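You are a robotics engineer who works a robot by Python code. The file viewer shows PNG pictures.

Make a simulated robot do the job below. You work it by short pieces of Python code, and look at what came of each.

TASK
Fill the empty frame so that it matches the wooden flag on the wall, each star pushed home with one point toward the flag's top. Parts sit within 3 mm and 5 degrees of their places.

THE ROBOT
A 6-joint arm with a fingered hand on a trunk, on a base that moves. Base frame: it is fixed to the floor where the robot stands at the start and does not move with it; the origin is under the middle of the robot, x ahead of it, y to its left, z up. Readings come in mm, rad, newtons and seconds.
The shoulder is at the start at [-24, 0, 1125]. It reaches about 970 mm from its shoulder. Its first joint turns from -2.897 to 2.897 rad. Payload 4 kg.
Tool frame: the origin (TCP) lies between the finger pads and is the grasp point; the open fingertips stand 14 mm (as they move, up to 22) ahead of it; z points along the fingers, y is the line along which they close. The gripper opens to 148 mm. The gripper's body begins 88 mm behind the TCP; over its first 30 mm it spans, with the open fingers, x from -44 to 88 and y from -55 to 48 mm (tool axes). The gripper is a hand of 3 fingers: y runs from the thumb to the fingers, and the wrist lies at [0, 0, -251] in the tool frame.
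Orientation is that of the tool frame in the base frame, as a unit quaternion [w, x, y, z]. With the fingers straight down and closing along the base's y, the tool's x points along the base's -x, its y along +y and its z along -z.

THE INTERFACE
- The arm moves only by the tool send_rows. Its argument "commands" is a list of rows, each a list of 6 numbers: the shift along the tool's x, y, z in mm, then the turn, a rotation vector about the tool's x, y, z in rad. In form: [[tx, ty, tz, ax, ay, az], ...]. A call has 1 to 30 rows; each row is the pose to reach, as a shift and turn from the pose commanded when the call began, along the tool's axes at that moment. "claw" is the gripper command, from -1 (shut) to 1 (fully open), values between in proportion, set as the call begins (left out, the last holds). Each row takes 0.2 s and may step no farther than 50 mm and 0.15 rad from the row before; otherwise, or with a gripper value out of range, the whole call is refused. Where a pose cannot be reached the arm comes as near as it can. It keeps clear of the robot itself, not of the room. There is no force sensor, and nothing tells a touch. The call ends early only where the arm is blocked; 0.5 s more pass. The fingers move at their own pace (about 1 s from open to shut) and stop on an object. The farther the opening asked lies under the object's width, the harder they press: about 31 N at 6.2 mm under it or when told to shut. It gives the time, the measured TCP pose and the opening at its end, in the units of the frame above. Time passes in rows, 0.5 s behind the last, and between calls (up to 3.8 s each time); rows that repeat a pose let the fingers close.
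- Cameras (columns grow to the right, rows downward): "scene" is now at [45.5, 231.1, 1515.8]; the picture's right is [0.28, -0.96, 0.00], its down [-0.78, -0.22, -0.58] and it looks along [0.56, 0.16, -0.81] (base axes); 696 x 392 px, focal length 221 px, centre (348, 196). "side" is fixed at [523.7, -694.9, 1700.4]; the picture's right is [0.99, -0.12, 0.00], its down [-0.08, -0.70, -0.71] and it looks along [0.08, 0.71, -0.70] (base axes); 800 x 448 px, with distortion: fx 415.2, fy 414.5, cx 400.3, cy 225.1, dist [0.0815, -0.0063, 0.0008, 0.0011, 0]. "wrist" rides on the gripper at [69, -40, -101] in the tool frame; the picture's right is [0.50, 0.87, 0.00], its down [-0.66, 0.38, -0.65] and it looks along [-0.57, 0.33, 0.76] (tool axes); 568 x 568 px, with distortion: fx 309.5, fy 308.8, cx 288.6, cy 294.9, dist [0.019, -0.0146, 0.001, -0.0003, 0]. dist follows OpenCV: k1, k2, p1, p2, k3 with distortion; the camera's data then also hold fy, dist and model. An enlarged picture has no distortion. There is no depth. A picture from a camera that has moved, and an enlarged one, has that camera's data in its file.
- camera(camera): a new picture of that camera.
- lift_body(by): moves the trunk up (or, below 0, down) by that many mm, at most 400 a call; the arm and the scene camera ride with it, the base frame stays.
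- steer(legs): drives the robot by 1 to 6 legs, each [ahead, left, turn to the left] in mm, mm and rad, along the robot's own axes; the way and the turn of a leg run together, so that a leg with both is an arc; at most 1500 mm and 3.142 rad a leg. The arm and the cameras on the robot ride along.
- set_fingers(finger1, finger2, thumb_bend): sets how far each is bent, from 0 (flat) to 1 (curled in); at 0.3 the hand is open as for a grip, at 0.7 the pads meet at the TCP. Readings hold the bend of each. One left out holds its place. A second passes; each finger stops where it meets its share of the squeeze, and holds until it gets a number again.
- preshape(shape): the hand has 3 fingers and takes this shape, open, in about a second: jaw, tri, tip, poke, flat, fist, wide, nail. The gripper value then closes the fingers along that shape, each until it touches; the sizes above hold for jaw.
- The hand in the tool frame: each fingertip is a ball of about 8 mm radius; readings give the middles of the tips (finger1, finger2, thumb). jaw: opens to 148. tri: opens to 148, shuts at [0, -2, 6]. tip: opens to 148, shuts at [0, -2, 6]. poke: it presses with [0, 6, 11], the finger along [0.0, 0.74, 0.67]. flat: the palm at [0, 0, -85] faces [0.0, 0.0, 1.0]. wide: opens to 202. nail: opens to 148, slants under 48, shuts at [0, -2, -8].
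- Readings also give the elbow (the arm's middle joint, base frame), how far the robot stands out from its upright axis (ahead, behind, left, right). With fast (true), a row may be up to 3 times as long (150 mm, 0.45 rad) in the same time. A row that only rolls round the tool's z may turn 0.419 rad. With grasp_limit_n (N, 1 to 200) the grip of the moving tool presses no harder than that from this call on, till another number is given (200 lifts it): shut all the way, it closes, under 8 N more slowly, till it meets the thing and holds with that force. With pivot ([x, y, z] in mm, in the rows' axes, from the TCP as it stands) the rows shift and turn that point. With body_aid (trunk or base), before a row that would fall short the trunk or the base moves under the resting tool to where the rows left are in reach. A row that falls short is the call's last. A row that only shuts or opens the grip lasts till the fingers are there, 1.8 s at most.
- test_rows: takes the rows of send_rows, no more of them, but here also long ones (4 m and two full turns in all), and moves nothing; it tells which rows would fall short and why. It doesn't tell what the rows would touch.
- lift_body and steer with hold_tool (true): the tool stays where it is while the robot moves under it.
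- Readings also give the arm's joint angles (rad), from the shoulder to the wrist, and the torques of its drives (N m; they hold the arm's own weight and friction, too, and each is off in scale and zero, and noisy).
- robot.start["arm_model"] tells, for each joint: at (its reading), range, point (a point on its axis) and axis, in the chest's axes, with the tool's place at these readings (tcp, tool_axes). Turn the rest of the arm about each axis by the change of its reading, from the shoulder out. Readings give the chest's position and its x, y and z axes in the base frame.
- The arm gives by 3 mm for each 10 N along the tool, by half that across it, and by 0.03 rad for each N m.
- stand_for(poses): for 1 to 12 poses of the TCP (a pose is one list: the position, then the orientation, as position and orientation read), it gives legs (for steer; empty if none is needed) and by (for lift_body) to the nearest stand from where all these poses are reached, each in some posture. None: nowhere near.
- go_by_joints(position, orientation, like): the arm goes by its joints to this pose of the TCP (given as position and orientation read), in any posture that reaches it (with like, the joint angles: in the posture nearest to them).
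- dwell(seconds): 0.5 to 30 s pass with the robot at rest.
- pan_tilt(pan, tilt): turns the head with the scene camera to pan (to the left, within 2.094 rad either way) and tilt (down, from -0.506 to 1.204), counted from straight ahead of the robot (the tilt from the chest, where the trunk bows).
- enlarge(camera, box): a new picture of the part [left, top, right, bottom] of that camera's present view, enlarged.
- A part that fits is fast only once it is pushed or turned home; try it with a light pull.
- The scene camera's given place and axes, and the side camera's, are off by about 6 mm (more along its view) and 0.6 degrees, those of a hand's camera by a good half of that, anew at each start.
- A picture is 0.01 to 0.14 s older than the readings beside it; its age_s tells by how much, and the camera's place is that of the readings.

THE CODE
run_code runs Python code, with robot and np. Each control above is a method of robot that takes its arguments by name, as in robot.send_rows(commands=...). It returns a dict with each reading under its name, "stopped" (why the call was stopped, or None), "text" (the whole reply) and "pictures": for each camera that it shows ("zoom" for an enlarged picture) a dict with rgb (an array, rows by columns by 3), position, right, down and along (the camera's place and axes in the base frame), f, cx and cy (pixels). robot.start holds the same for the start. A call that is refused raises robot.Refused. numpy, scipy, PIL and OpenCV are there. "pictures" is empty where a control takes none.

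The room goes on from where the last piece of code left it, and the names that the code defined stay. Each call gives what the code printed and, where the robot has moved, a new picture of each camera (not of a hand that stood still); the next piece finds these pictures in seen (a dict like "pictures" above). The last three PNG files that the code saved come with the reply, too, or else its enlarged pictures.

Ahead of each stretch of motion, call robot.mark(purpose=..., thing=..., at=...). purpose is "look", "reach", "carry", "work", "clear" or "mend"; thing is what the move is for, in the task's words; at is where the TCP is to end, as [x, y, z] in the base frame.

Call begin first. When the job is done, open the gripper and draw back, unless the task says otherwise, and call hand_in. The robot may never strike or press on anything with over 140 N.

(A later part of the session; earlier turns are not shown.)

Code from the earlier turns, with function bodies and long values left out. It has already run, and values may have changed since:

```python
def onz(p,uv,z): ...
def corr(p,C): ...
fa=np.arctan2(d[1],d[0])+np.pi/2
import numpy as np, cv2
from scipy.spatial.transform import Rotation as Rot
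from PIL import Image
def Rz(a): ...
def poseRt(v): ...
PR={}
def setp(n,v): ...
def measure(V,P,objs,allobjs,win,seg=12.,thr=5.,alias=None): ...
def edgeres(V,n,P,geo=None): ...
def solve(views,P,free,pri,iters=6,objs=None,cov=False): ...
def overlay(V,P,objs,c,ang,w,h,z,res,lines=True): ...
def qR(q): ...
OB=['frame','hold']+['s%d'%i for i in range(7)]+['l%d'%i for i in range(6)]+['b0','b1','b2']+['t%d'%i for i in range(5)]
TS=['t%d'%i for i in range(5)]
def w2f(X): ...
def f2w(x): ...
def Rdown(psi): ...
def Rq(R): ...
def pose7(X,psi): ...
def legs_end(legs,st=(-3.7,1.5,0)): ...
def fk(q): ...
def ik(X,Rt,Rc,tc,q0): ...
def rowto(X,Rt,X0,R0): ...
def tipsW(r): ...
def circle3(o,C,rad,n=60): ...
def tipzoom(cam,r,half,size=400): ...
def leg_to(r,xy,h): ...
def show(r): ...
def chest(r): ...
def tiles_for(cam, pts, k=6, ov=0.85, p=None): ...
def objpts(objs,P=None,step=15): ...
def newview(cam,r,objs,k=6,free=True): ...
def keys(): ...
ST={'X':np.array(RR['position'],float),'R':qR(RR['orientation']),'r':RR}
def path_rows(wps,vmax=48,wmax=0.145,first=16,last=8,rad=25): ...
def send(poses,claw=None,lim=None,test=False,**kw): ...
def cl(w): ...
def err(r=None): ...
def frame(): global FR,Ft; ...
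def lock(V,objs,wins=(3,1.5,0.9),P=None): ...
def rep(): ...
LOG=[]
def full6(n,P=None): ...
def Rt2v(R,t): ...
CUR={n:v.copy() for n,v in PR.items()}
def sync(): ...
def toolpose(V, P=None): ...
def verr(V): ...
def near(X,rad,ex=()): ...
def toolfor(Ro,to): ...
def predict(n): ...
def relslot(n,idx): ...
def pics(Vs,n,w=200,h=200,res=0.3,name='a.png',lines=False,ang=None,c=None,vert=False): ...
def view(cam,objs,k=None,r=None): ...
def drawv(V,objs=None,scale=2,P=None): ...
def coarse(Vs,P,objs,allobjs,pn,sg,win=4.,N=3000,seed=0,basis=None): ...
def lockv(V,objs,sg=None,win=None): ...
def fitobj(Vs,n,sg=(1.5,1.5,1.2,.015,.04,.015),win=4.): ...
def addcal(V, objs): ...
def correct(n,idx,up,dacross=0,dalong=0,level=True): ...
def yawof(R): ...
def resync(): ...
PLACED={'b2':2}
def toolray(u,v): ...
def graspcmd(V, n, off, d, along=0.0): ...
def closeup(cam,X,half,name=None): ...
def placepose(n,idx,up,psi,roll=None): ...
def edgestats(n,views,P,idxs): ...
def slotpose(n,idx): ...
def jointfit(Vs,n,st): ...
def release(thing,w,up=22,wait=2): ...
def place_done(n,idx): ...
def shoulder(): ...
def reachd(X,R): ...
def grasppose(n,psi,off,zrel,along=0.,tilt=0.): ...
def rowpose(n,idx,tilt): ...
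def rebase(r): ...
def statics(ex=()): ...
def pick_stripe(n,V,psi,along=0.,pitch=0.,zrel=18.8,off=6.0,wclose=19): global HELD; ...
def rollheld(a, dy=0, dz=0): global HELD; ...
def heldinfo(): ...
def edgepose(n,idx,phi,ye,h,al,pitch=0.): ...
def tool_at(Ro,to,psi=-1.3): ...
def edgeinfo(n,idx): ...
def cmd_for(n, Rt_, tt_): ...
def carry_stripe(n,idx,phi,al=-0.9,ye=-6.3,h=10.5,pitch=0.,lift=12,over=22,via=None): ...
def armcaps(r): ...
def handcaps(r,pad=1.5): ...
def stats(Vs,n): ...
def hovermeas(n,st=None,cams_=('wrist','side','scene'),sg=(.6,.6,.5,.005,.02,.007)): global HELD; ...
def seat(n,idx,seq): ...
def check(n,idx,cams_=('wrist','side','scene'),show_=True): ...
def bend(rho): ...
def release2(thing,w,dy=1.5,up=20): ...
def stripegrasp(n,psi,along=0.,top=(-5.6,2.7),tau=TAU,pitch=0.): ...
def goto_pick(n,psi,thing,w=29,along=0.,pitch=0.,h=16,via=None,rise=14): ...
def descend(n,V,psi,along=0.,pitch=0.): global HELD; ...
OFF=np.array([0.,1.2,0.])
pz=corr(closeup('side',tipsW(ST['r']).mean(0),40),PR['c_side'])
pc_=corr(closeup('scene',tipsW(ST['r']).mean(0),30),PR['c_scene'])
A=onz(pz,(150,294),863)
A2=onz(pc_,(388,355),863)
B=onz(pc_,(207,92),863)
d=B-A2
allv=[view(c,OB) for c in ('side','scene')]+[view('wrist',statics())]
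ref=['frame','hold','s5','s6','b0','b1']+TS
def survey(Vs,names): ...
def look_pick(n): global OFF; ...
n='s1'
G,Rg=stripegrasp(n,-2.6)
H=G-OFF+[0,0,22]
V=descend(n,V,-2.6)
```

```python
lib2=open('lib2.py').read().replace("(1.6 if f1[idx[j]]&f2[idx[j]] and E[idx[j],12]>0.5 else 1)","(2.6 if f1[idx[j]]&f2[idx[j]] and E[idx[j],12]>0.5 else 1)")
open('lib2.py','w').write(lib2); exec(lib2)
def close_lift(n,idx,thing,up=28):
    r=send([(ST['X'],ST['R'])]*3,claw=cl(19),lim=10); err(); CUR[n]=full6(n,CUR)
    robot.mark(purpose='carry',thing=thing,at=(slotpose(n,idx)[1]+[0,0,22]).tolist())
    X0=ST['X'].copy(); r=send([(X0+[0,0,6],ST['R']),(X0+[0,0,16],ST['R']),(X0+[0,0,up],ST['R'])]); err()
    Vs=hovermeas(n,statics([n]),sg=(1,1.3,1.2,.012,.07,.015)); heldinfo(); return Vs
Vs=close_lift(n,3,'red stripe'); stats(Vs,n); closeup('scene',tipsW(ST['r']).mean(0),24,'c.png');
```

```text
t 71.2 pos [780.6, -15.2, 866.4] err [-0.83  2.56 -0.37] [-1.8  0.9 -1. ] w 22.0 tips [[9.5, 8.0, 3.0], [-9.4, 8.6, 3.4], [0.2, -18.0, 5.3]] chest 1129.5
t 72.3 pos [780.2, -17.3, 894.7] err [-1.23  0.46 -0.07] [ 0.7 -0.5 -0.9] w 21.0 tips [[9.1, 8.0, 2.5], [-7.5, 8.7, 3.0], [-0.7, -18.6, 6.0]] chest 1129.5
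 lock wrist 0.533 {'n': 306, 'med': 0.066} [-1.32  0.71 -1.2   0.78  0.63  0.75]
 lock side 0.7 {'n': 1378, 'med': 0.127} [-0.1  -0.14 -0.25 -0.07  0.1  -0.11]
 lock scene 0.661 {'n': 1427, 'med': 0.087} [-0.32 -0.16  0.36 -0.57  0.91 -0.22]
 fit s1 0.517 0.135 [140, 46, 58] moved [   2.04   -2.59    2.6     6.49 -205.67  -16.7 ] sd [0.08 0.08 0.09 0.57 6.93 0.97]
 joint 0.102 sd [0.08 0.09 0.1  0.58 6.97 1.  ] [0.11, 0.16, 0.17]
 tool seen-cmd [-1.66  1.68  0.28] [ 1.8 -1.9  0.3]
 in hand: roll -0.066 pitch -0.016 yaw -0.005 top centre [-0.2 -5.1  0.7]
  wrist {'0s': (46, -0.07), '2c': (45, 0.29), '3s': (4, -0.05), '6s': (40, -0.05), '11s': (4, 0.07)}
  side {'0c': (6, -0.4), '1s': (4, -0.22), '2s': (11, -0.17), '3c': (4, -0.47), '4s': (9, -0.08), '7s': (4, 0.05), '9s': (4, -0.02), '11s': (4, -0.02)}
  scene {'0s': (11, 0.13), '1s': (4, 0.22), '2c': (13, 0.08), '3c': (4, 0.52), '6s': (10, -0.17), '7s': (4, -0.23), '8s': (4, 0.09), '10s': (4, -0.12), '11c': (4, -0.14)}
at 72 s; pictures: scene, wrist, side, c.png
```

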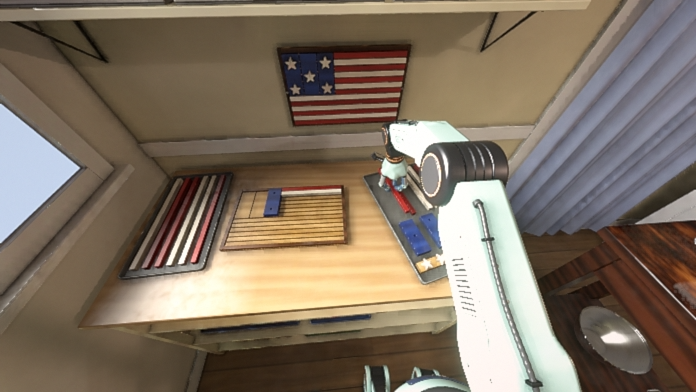

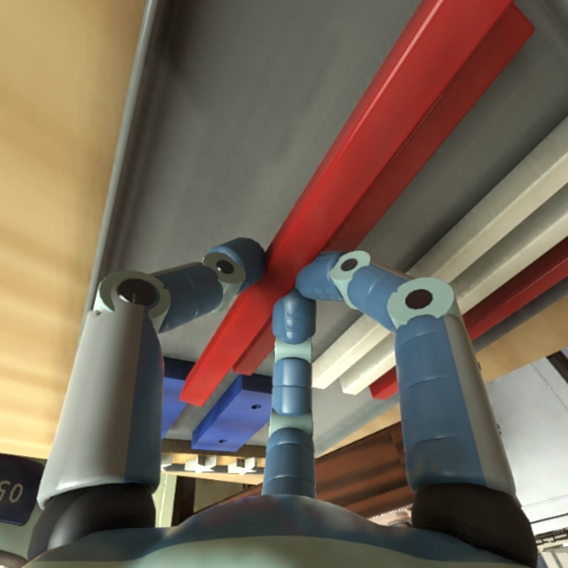

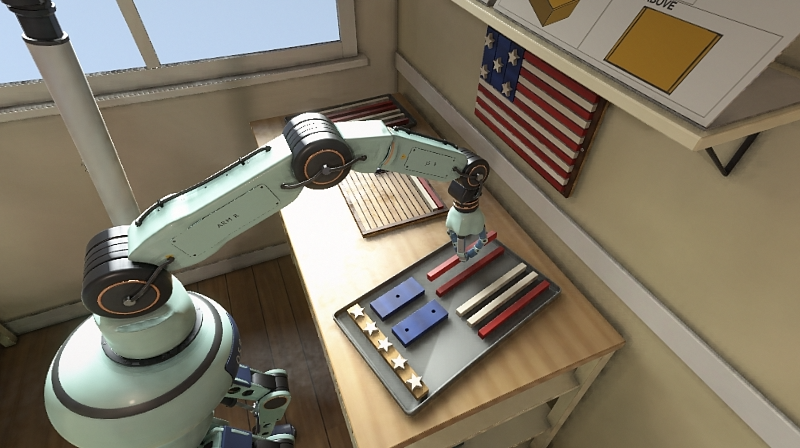

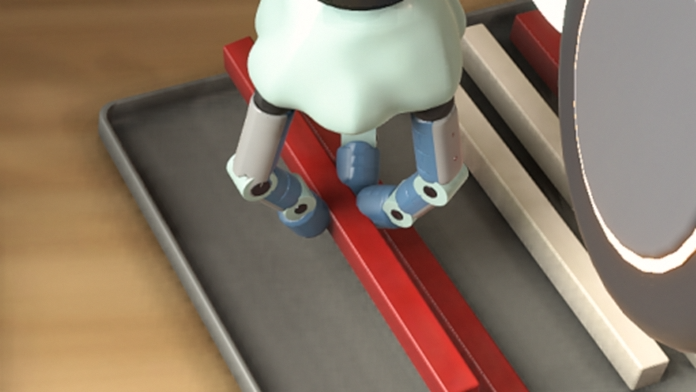

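```python
OFF=np.array([0.,1.5,0.])
if carry_stripe(n,3,0.47,al=-0.7,ye=-4.8,h=10.5):
    Vs=hovermeas(n); edgeinfo(n,3); heldinfo(); stats(Vs,n); pics(Vs,n,280,70,0.2,'b.png',vert=True)
```

```text
15 every row is in reach 655
t 75.8 pos [688.1, 296.7, 883.6] err [-2.31  1.2  -0.65] [-2.3  4.8  1.7] w 20.5 tips [[7.4, 7.5, 1.8], [-7.5, 8.7, 3.0], [-0.4, -19.2, 6.0]] chest 1129.5
 lock wrist 0.485 {'n': 457, 'med': 0.082} [ 0.32  0.14 -1.72 -4.38 -0.01 -1.31]
 lock side 0.698 {'n': 984, 'med': 0.137} [ 0.   -0.02 -0.03  0.02  0.03 -0.34]
 lock scene 0.639 {'n': 935, 'med': 0.073} [ 0.1  -0.32  0.92 -0.73  0.08 -0.57]
 fit s1 0.509 0.124 [116, 40, 18] moved [-0.41 -0.33  0.62  0.39 -0.02 -5.98] sd [0.19 0.15 0.21 1.29 7.36 1.98]
 joint 0.094 sd [0.19 0.16 0.21 1.31 7.37 2.03] [0.09, 0.14, 0.17]
 tool seen-cmd [-0.12  2.34 -0.36] [-4.  -2.8  1. ]
 roll 0.469; low edge left [-1.17 -5.52 10.94] right [-1.17 -4.78 10.61]  far edge [ 8.68 17.78]
 in hand: roll -0.063 pitch -0.023 yaw -0.004 top centre [-0.6 -5.3 -0. ]
  wrist {'0s': (41, 0.12), '2c': (49, 0.09), '3s': (4, -0.07), '6s': (18, 0.03), '11s': (4, 0.04)}
  side {'0s': (10, -0.15), '2s': (14, 0.12), '3c': (4, -0.65), '7s': (4, 0.08), '8s': (4, 0.25), '11s': (4, 0.11)}
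  scene {'0s': (3, -0.0), '1s': (2, -0.29), '2c': (6, 0.24), '6s': (5, 0.09), '10s': (3, 0.46)}
at 76 s; pictures: scene, wrist, side, b.png
```

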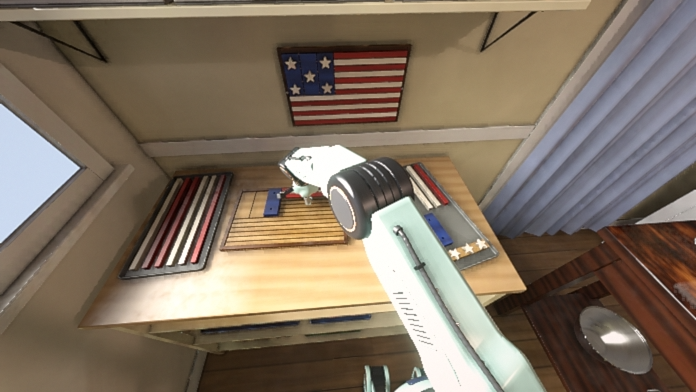

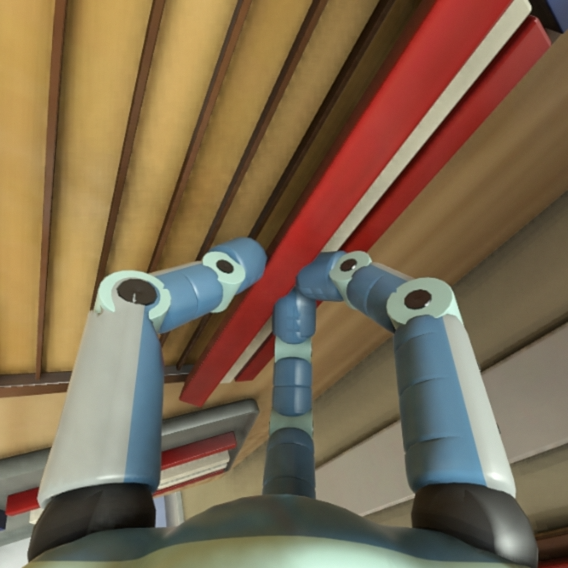

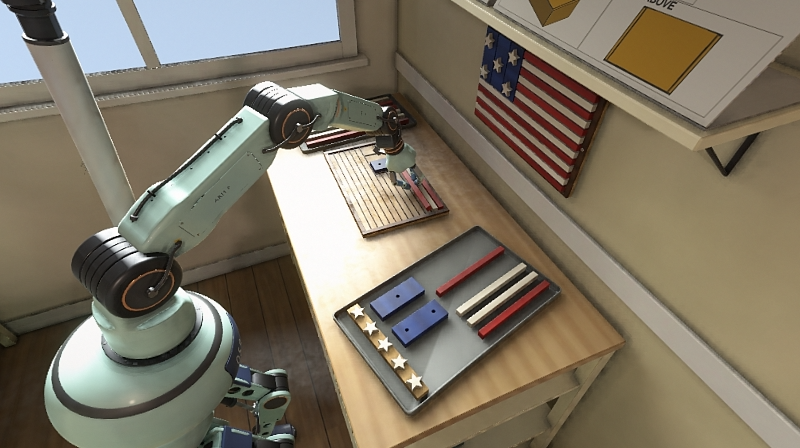

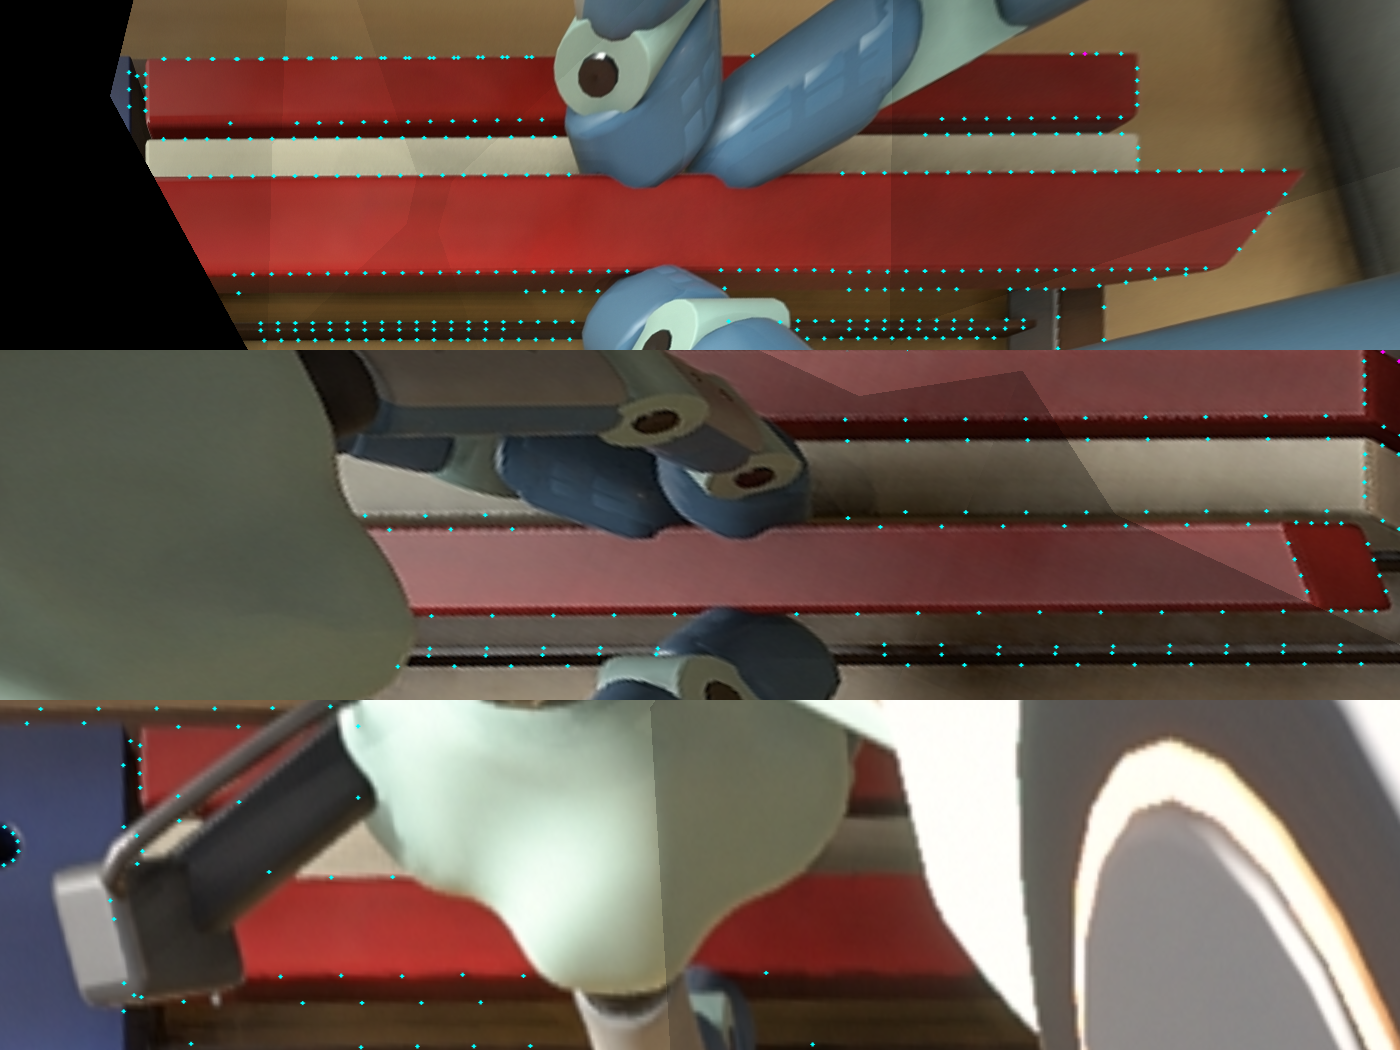

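```python
seat(n,3,[(0.47,-5.0,6.2,-0.7),(0.47,-5.2,4.6,0.2),(0.46,-5.7,1.2,0.1),(0.42,-7.2,-0.8,0.0)])
Vs=hovermeas(n,sg=(.8,1,.9,.006,.04,.008)); edgeinfo(n,3); heldinfo(); closeup('side',f2w([200,76,12]),12,'a.png'); closeup('side',tipsW(ST['r']).mean(0),12,'b.png');
```

```text
t 76.9 pos [689.1, 294.7, 873.6] err [-0.67  0.57  1.1 ] [-1.4 -3.3  4.4] w 20.5 tips [[7.7, 7.9, 2.7], [-6.7, 9.2, 3.3], [0.4, -17.9, 5.5]] chest 1129.6
 lock wrist 0.508 {'n': 454, 'med': 0.061} [-0.4  -0.25 -0.66  0.26  2.78  1.63]
 lock side 0.696 {'n': 981, 'med': 0.141} [ 0.   -0.01  0.01  0.02  0.01 -0.29]
 lock scene 0.631 {'n': 931, 'med': 0.074} [ 0.35 -0.37  0.94 -0.77 -0.02 -0.47]
 fit s1 0.526 0.11 [100, 26, 16] moved [ -0.66   1.62   0.73  -0.89 -10.17  -0.66] sd [ 0.3   0.26  0.29  1.86 15.97  2.85]
 joint 0.096 sd [ 0.3   0.27  0.29  1.87 16.1   2.87] [0.08, 0.19, 0.16]
 tool seen-cmd [0.33 0.87 1.52] [-0.1 -7.4  4.3]
 roll 0.433; low edge left [-0.22 -7.61  2.17] right [-0.22 -6.87  1.4 ]  far edge [6.83 8.29]
 in hand: roll -0.071 pitch -0.024 yaw -0.004 top centre [ 1.1 -5.4 -0.8]
at 77 s; pictures: scene, wrist, side, a.png, b.png
```

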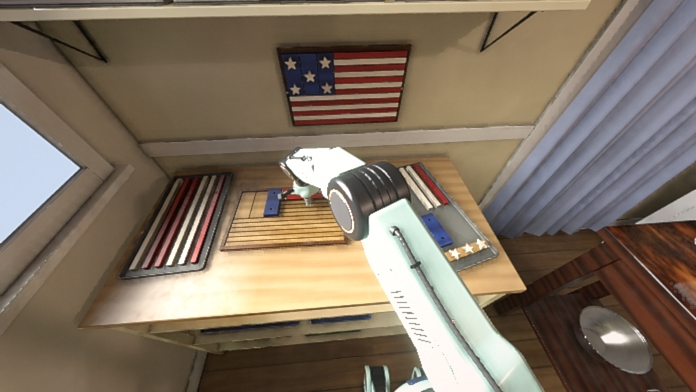

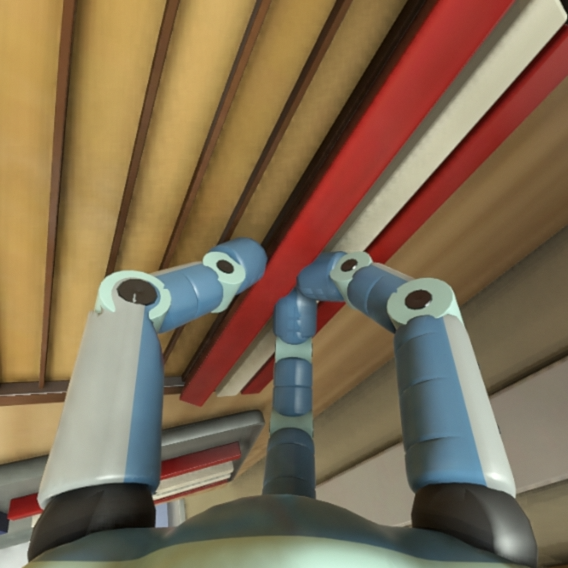

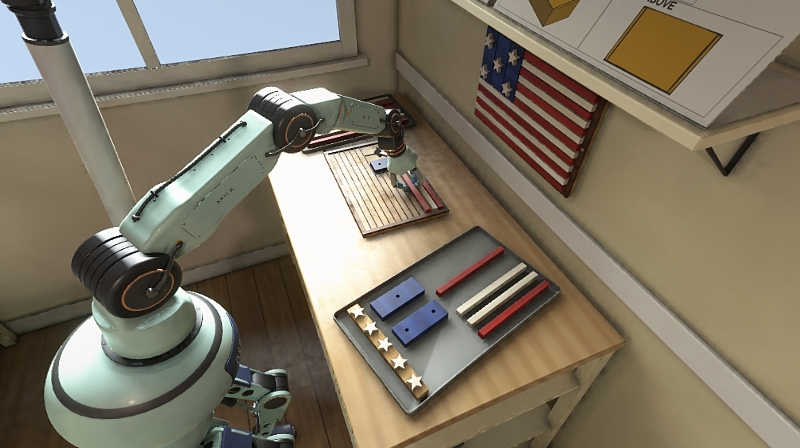

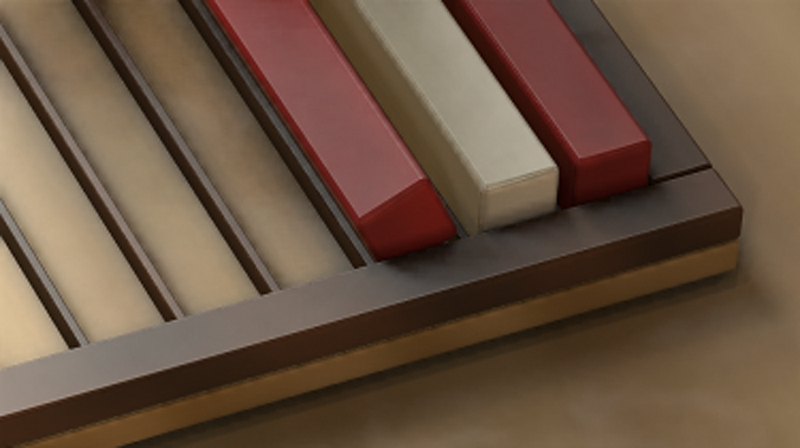

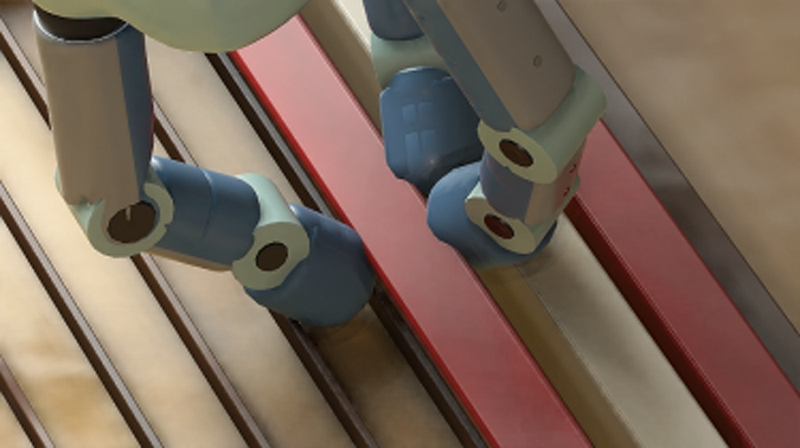

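```python
robot.mark(purpose='clear',thing='red stripe',at=(ST['X']+[0,0,20]).tolist())
X0=ST['X'].copy(); R0_=ST['R'].copy()
r=send([(X0,R0_),(X0+[0,0,1],R0_),(X0+[0,0,3.5],R0_)],claw=cl(28)); err()
closeup('side',f2w([200,76,12]),12,'a.png'); closeup('side',tipsW(ST['r']).mean(0),12,'b.png');
```

```text
t 78.4 pos [687.8, 294.3, 879.4] err [-1.97  0.17  3.4 ] [-1.4 -3.3  4.4] w 28.4 tips [[20.6, 8.8, 5.6], [-22.0, 11.4, 7.1], [0.3, -21.4, 5.4]] chest 1130.0
at 78 s; pictures: scene, wrist, side, a.png, b.png
```

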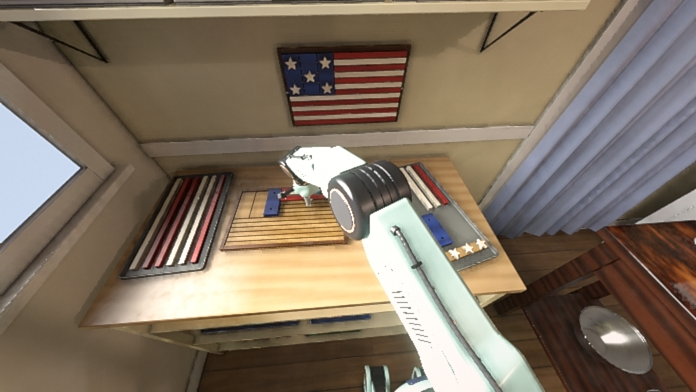

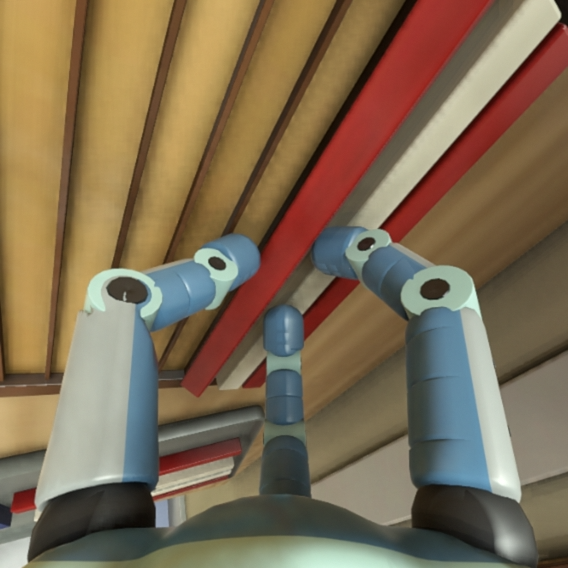

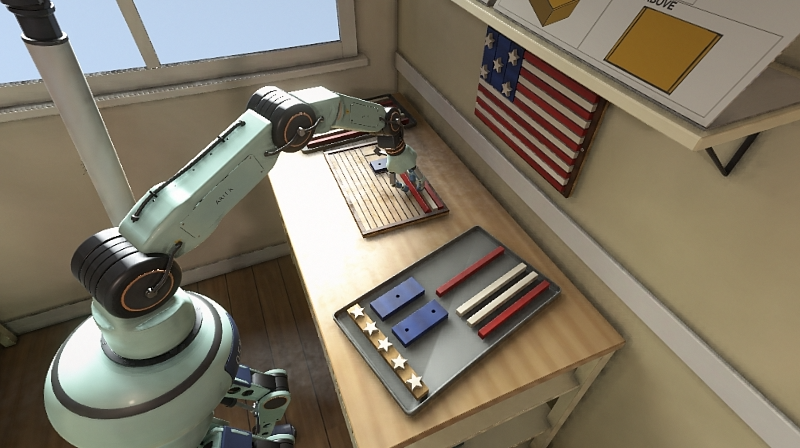

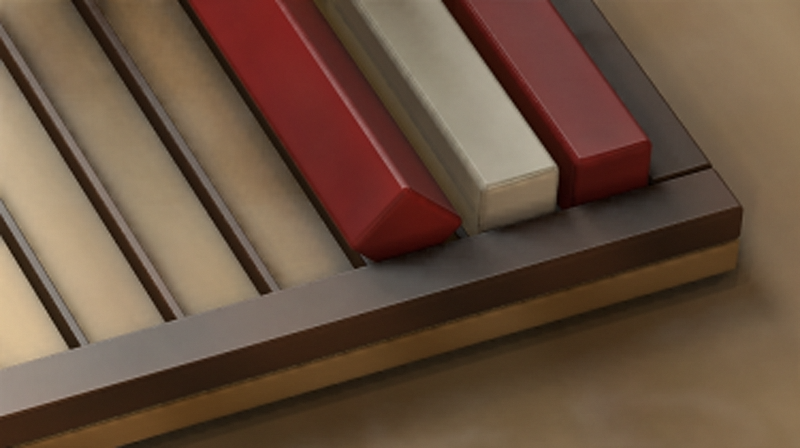

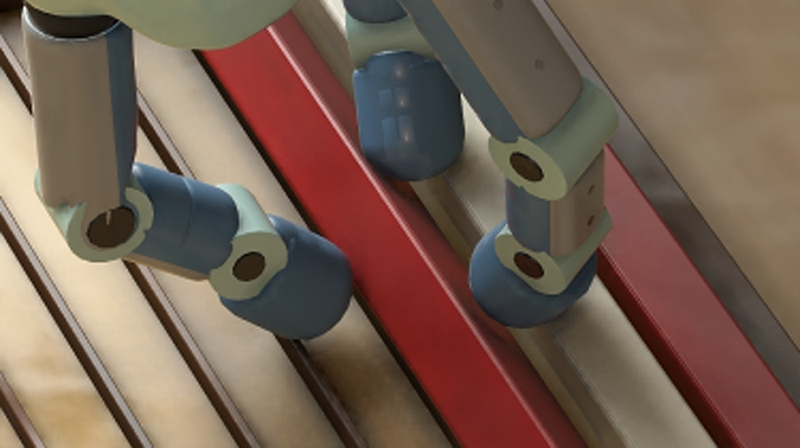

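```python
st=['frame']+list(PLACED)
Vs=[view(c,st+[n]) for c in ('wrist','side','scene')]
Ro,to=edgepose(n,3,0.85,-2.8,0,0); CUR[n]=Rt2v(Ro,to)
for V in Vs: lockv(V,st)
fitobj(Vs,n,sg=(1.5,1.5,1,.005,.12,.004),win=5); fitobj(Vs,n,sg=(.7,.7,.5,.004,.04,.004)); edgeinfo(n,3); stats(Vs,n); verr(Vs[0])
Rs,ts=slotpose(n,3); Xt,Rt=toolpose(Vs[0]); print([(Rs.T@(Xt+Rt@np.array(t)-ts)).round(1) for t in ST['r']['fingertips']],Rs.T@(Xt-ts))
pics(Vs,n,280,70,0.2,'b.png',vert=True)
```

```text
lock wrist 0.553 {'n': 474, 'med': 0.068} [ 0.18 -0.09 -0.05 -0.85 -1.2  -1.63]
 lock side 0.705 {'n': 961, 'med': 0.143} [-0.01 -0.01  0.05  0.02 -0.01 -0.21]
 lock scene 0.62 {'n': 934, 'med': 0.072} [ 0.17 -0.43  0.93 -0.87  0.04 -0.54]
 fit s1 0.48 0.143 [132, 46, 23] moved [  0.44   0.62  -1.     1.29 -73.8    1.76] sd [0.2  0.19 0.24 1.08 7.28 2.55]
 fit s1 0.498 0.146 [133, 46, 22] moved [-0.04  0.03  0.02  0.1  -0.77  0.3 ] sd [0.18 0.19 0.22 1.02 7.12 2.35]
 roll 0.775; low edge left [-0.51 -2.91 -0.36] right [-0.51 -2.4  -0.8 ]  far edge [ 8.41 10.27]
  wrist {'0s': (42, 0.05), '1s': (4, -0.01), '2c': (46, 0.32), '6s': (37, 0.14), '10s': (4, -0.03)}
  side {'0s': (13, 0.07), '1c': (4, -0.1), '2c': (13, 0.27), '5s': (1, 0.18), '6s': (10, -0.07), '9s': (1, 0.35), '10c': (4, 0.32)}
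  scene {'0s': (8, 0.04), '2c': (6, 0.63), '3s': (2, 0.02), '6s': (6, -0.59)}
 tool seen-cmd [-1.36 -0.01  2.25] [-4.8 -3.7  4.1]
[array([-19.1,   6.1,  24.1]), array([23.5,  8.7, 24.5]), array([  1.1, -22.5,  14.2])] [ 1.326 -4.302 26.735]
at 78 s; pictures: b.png
```

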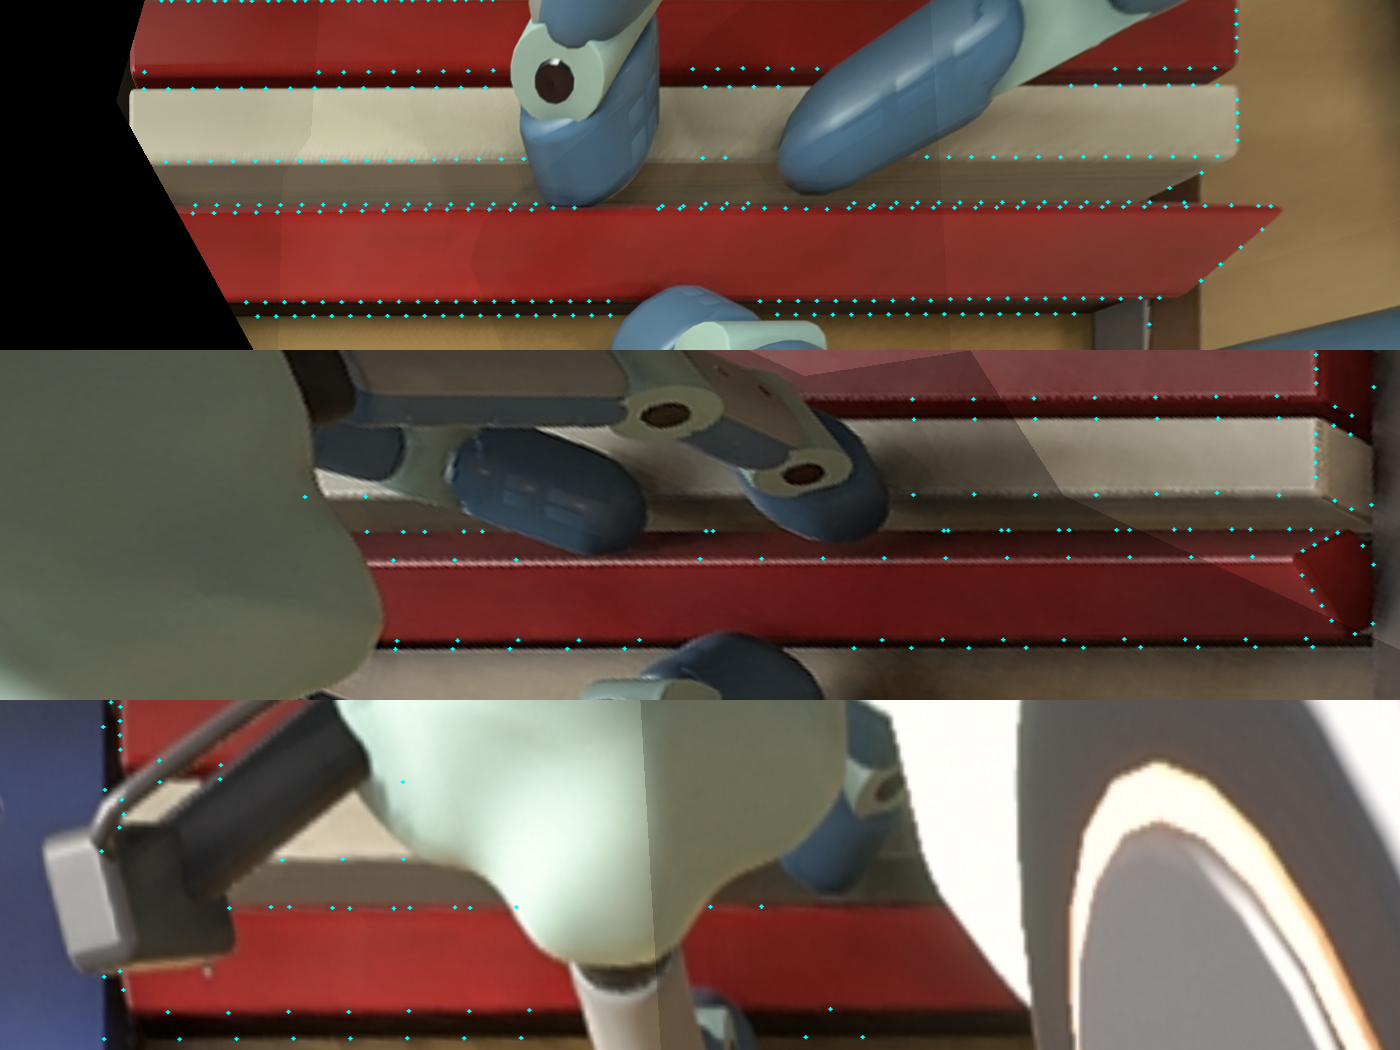

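```python
th=0.55; Rg=Rz(CUR['frame'][3]+1.2985)@Rdown(-1.2985)@Rot.from_rotvec([-th,0,0]).as_matrix()
G=ts+Rs@[0,7.4,27.5]-Rg@[0,8,5.7]+Rg@[0,0,0.6]; e=np.array([0.1,1.2,-0.2]); Gc=G-e
robot.mark(purpose='mend',thing='red stripe',at=Gc.tolist())
Rm=Rg@Rot.from_rotvec([0.07,0,0]).as_matrix()
r=send([(Gc+Rs@[0,-4.5,0.3],Rm),(Gc+Rs@[0,-2.5,0],Rg),(Gc,Rg)]); err()
Vs=[view(c,st+[n]) for c in ('wrist','side','scene')]
Ro,to=edgepose(n,3,0.42,-3.5,0,0); CUR[n]=Rt2v(Ro,to)
for V in Vs: lockv(V,st)
fitobj(Vs,n,sg=(1.5,1.5,1,.005,.1,.004),win=5); edgeinfo(n,3); verr(Vs[0])
Xt,Rt=toolpose(Vs[0]); print([(Rs.T@(Xt+Rt@np.array(t)-ts)).round(1) for t in ST['r']['fingertips']])
closeup('side',f2w([200,76,12]),12,'a.png');
```

```text
t 79.5 pos [688.7, 295.6, 880.2] err [-1.39  0.81  0.82] [-5.7  1.1  3.2] w 27.7 tips [[20.8, 11.4, 6.0], [-19.2, 11.0, 6.4], [0.3, -21.4, 5.4]] chest 1130.4
 lock wrist 0.531 {'n': 498, 'med': 0.073} [-0.48 -0.9  -0.53 -3.67  2.24  1.41]
 lock side 0.689 {'n': 954, 'med': 0.136} [-0.03  0.01 -0.04  0.02  0.05 -0.29]
 lock scene 0.635 {'n': 905, 'med': 0.072} [ 0.26 -0.3   0.95 -0.69  0.04 -0.47]
 fit s1 0.524 0.122 [94, 34, 14] moved [ 0.68  0.87 -0.3   1.44 72.47  1.18] sd [ 0.28  0.2   0.18  1.51 15.78  1.85]
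 roll 0.492; low edge left [-0.65 -2.57 -0.67] right [-0.65 -2.16 -0.94]  far edge [11.29  6.52]
 tool seen-cmd [-0.09  1.64  0.04] [-6.5 -3.4  1.7]
[array([-21.3,  10.7,  28.6]), array([18.7, 10.6, 28.4]), array([ -0.6, -17.6,  12.1])]
at 79 s; pictures: scene, wrist, side, a.png
```

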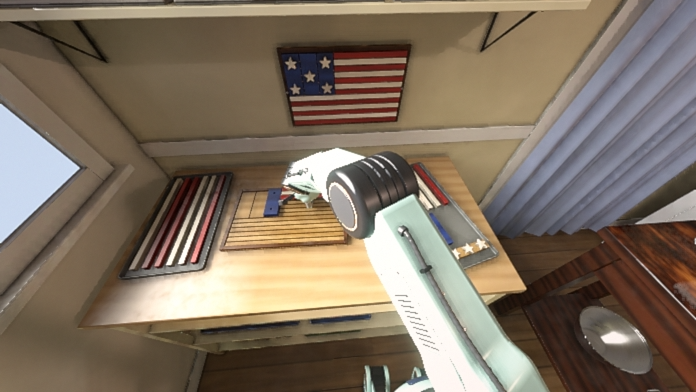

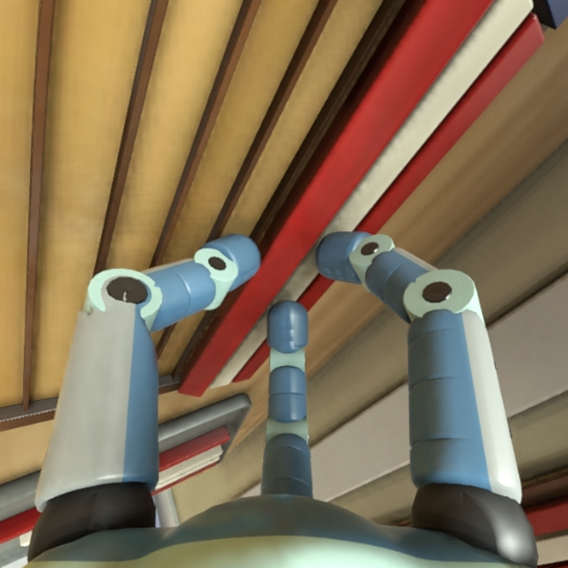

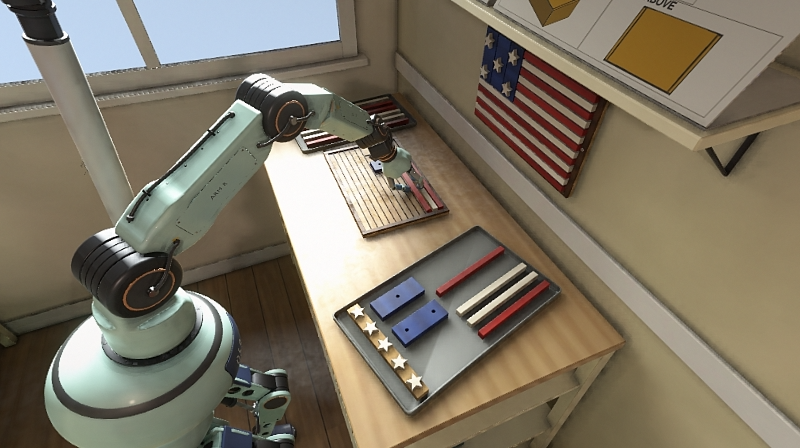

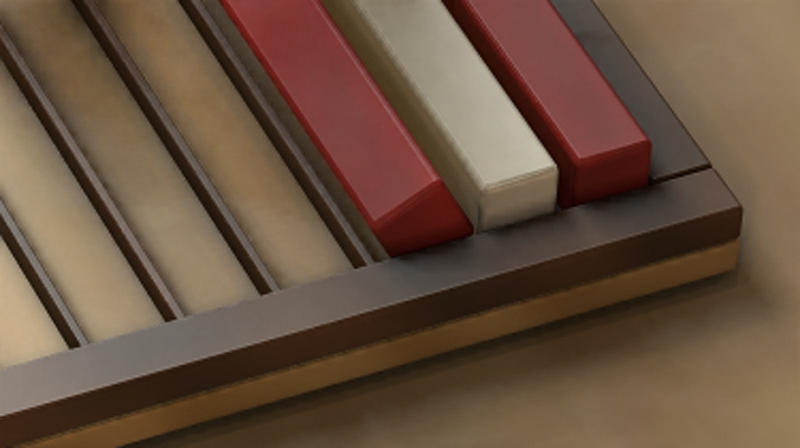

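```python
Ro,to=poseRt(CUR[n]); HELD=(Rt.T@Ro,Rt.T@(to-Xt))
r=robot.set_fingers(finger1=bend(15),finger2=bend(15),thumb_bend=0.7); ST['r']=r; err(); print(r['bend'])
rollheld(0.1,2,1)
Vs=hovermeas(n,sg=(1,1.5,1,.005,.08,.007)); edgeinfo(n,3); heldinfo()
def tipsinfo(V,n):
    Xt,Rt=toolpose(V); Ro,to=poseRt(CUR[n])
    if (Rt.T@Ro)[0,0]>0: Ro=Ro@Rz(np.pi)
    print(' tips from the top centre (along, toward fingers, up):',[(Ro.T@(Xt+Rt@np.array(t)-to)-[0,0,18]).round(1) for t in ST['r']['fingertips']])
tipsinfo(Vs[0],n)
```

```text
t 80.7 pos [687.9, 295.8, 879.9] err [-2.19  1.01  0.52] [-5.7  1.1  3.2] w 13.6 tips [[13.2, 9.3, 6.0], [-12.9, 8.1, 6.5], [-1.2, -16.8, 8.6]] chest 1130.4
[0.66, 0.66, 0.69]
 lock wrist 0.48 {'n': 454, 'med': 0.073} [ 0.75 -1.99  0.46 -3.63  3.07  0.27]
 lock side 0.68 {'n': 956, 'med': 0.138} [-0.03  0.01 -0.04  0.01  0.06 -0.27]
 lock scene 0.666 {'n': 912, 'med': 0.073} [ 0.05 -0.46  0.78 -0.87  0.31 -0.55]
 fit s1 0.554 0.136 [121, 27, 18] moved [  0.83   0.06  -0.03   0.48 -58.67  -0.06] sd [ 0.15  0.17  0.19  1.58 10.53  1.81]
 joint 0.092 sd [ 0.16  0.18  0.19  1.58 10.17  1.86] [0.11, 0.35, 0.19]
 tool seen-cmd [-1.29  1.48  1.25] [-6.6 -3.3  1.9]
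 roll 0.332; low edge left [-0.7  -3.26  0.96] right [-0.7  -2.85  0.72]  far edge [11.6   5.89]
 in hand: roll 0.219 pitch -0.007 yaw 0.004 top centre [ 0.1 -3.1  8.4]
 tips from the top centre (along, toward fingers, up): [array([-13.2,  11.5,   4.9]), array([12.9, 10.5,  4.3]), array([  1.4, -13.3,  -3.2])]
at 81 s; pictures: scene, wrist, side, 1051_zoom.png, 1052_zoom.png, 1053_zoom.png
```

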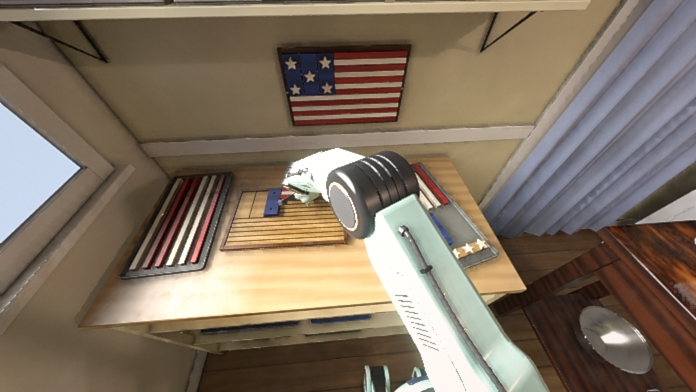

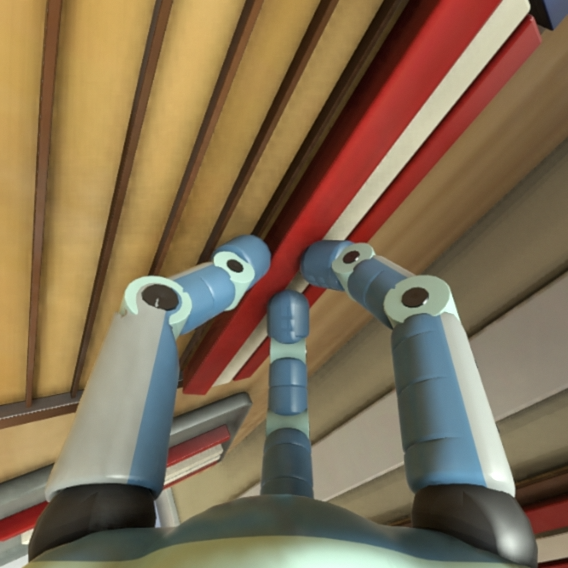

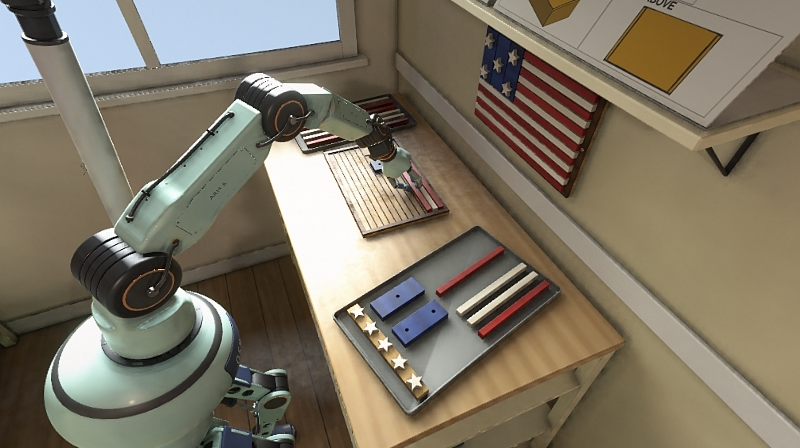

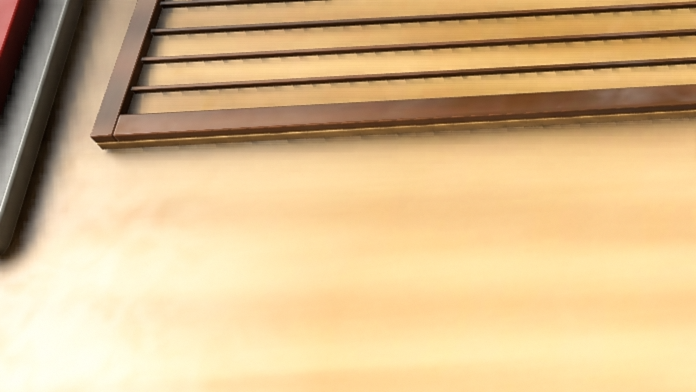

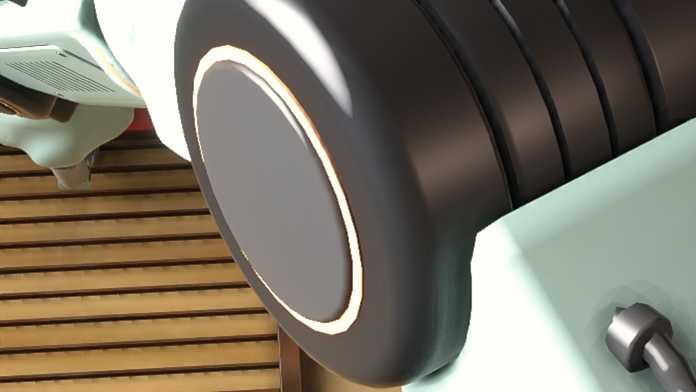

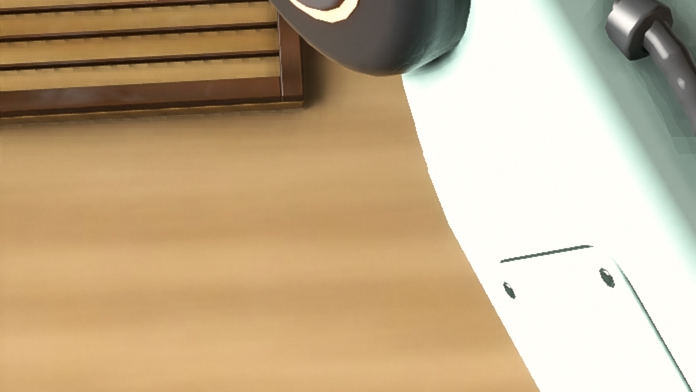

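```python
seat(n,3,[(0.335,-6.5,0.4,-0.5),(0.345,-10.0,0.0,-0.4),(0.34,-12.9,-0.5,-0.4)])
HELD=(HELD[0],HELD[1]+[0,3.2,0])
Vs=hovermeas(n,sg=(1,1.5,1,.005,.06,.007)); edgeinfo(n,3); heldinfo(); tipsinfo(Vs[0],n)
closeup('side',f2w([200,76,12]),12,'a.png');
```

```text
t 81.8 pos [681.4, 293.4, 878.5] err [0.93 1.58 0.45] [ 0.9 -5.   5.1] w 13.4 tips [[13.4, 10.3, 5.8], [-13.4, 11.0, 5.6], [0.1, -14.3, 7.7]] chest 1130.5
 lock wrist 0.492 {'n': 404, 'med': 0.075} [ 0.72 -0.92 -1.5  -1.13  2.06  0.18]
 lock side 0.67 {'n': 951, 'med': 0.135} [-0.04  0.01 -0.05 -0.01  0.07 -0.27]
 lock scene 0.63 {'n': 884, 'med': 0.074} [ 0.2  -0.49  0.87 -0.83  0.15 -0.44]
 fit s1 0.576 0.105 [86, 19, 12] moved [-0.45 -0.27 -0.66  2.21  0.92 -6.53] sd [ 0.3   0.23  0.2   2.13 16.42  2.13]
 joint 0.093 sd [ 0.31  0.24  0.21  2.16 16.32  2.21] [0.14, 0.25, 0.09]
 tool seen-cmd [2.36 2.65 1.  ] [ 0.2 -9.4  1.2]
 roll 0.363; low edge left [-0.48 -6.59  0.18] right [-0.48 -6.39  0.42]  far edge [8.   5.81]
 in hand: roll 0.204 pitch -0.003 yaw 0.000 top centre [ 0.  -0.8  8.6]
 tips from the top centre (along, toward fingers, up): [array([-13.4,  10.3,   4.9]), array([13.4, 10.9,  5.3]), array([ -0.1, -13.4,  -1.9])]
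at 82 s; pictures: scene, wrist, side, a.png
```

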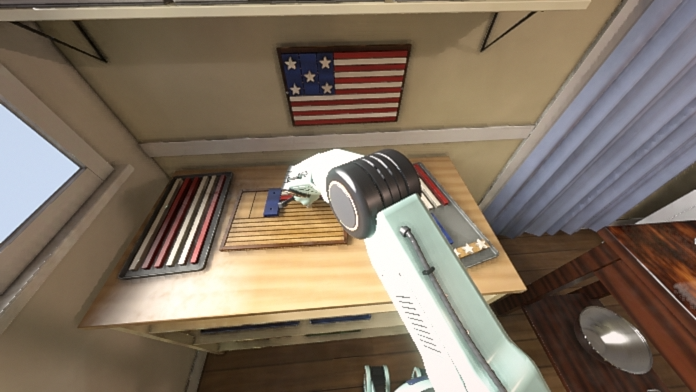

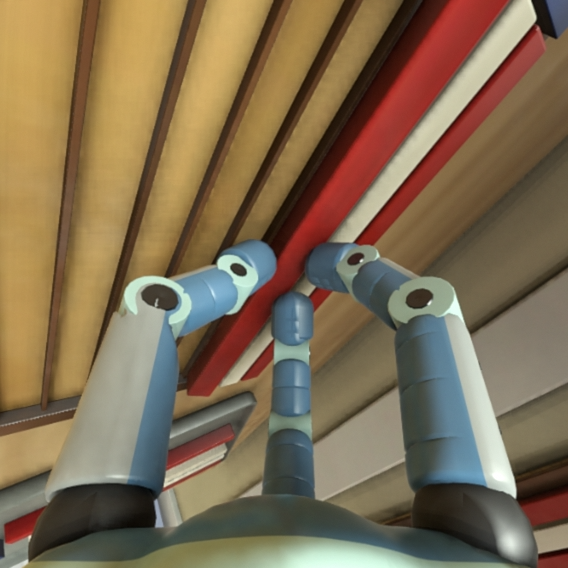

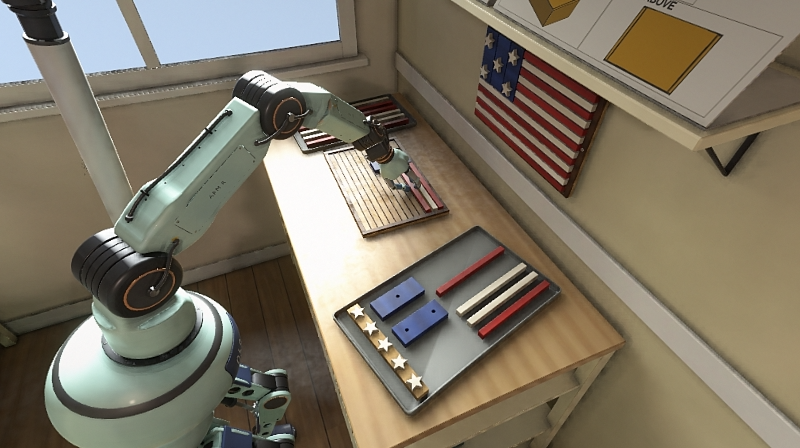

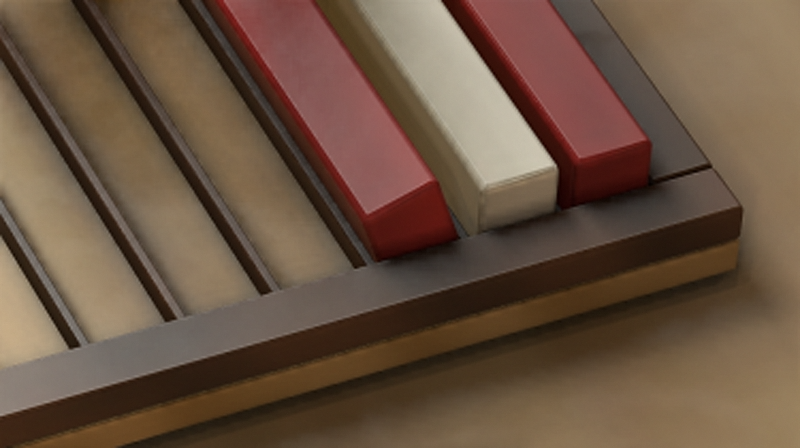

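```python
seat(n,3,[(0.27,-7.5,0.0,-0.2),(0.16,-8.2,0.0,-0.1)])
Vs=hovermeas(n,sg=(1.2,1.2,.8,.005,.05,.007)); phi,c,Rr=edgeinfo(n,3); heldinfo(); tipsinfo(Vs[0],n)
def inslot(phi,c,Rr): 
    f=c+Rr@[0,7.75,0]; return f[2]<4.2 and f[1]<8.9 and abs(Rr[2,0])<0.008
if inslot(phi,c,Rr):
    release2('red stripe',38); Vs=check(n,3)
closeup('side',f2w([200,76,12]),12,'a.png');
```

```text
t 82.6 pos [684.3, 293.5, 879.6] err [0.15 1.07 1.17] [ 1.  -4.3  4. ] w 8.1 tips [[11.9, 8.9, 5.8], [-11.5, 8.5, 5.2], [0.3, -10.6, 5.9]] chest 1130.4
 lock wrist 0.507 {'n': 504, 'med': 0.077} [ 0.21 -0.07 -0.3   1.34 -0.12 -1.05]
 lock side 0.707 {'n': 963, 'med': 0.143} [ 0.   -0.01 -0.    0.04  0.   -0.31]
 lock scene 0.638 {'n': 949, 'med': 0.073} [ 0.28 -0.51  0.9  -0.87  0.03 -0.47]
 fit s1 0.357 0.082 [105, 36, 17] moved [ -1.56   0.4   -0.39  -2.13 132.32  -0.55] sd [0.2  0.3  0.34 1.88 8.18 3.22]
 joint 0.088 sd [0.2  0.3  0.35 1.88 8.24 3.26] [0.06, 0.09, 0.22]
 tool seen-cmd [0.94 0.48 3.12] [-0.2 -3.2  4.8]
 roll 0.286; low edge left [  0.73 -11.8    1.5 ] right [  0.73 -11.52   1.31]  far edge [3.21 5.78]
 in hand: roll 0.072 pitch -0.002 yaw 0.002 top centre [ 0.9 -4.6  8.1]
 tips from the top centre (along, toward fingers, up): [array([-11.1,  13.3,   3.2]), array([12.3, 12.9,  3.8]), array([ 0.6, -6.1,  1.7])]
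at 83 s; pictures: scene, wrist, side, a.png
```

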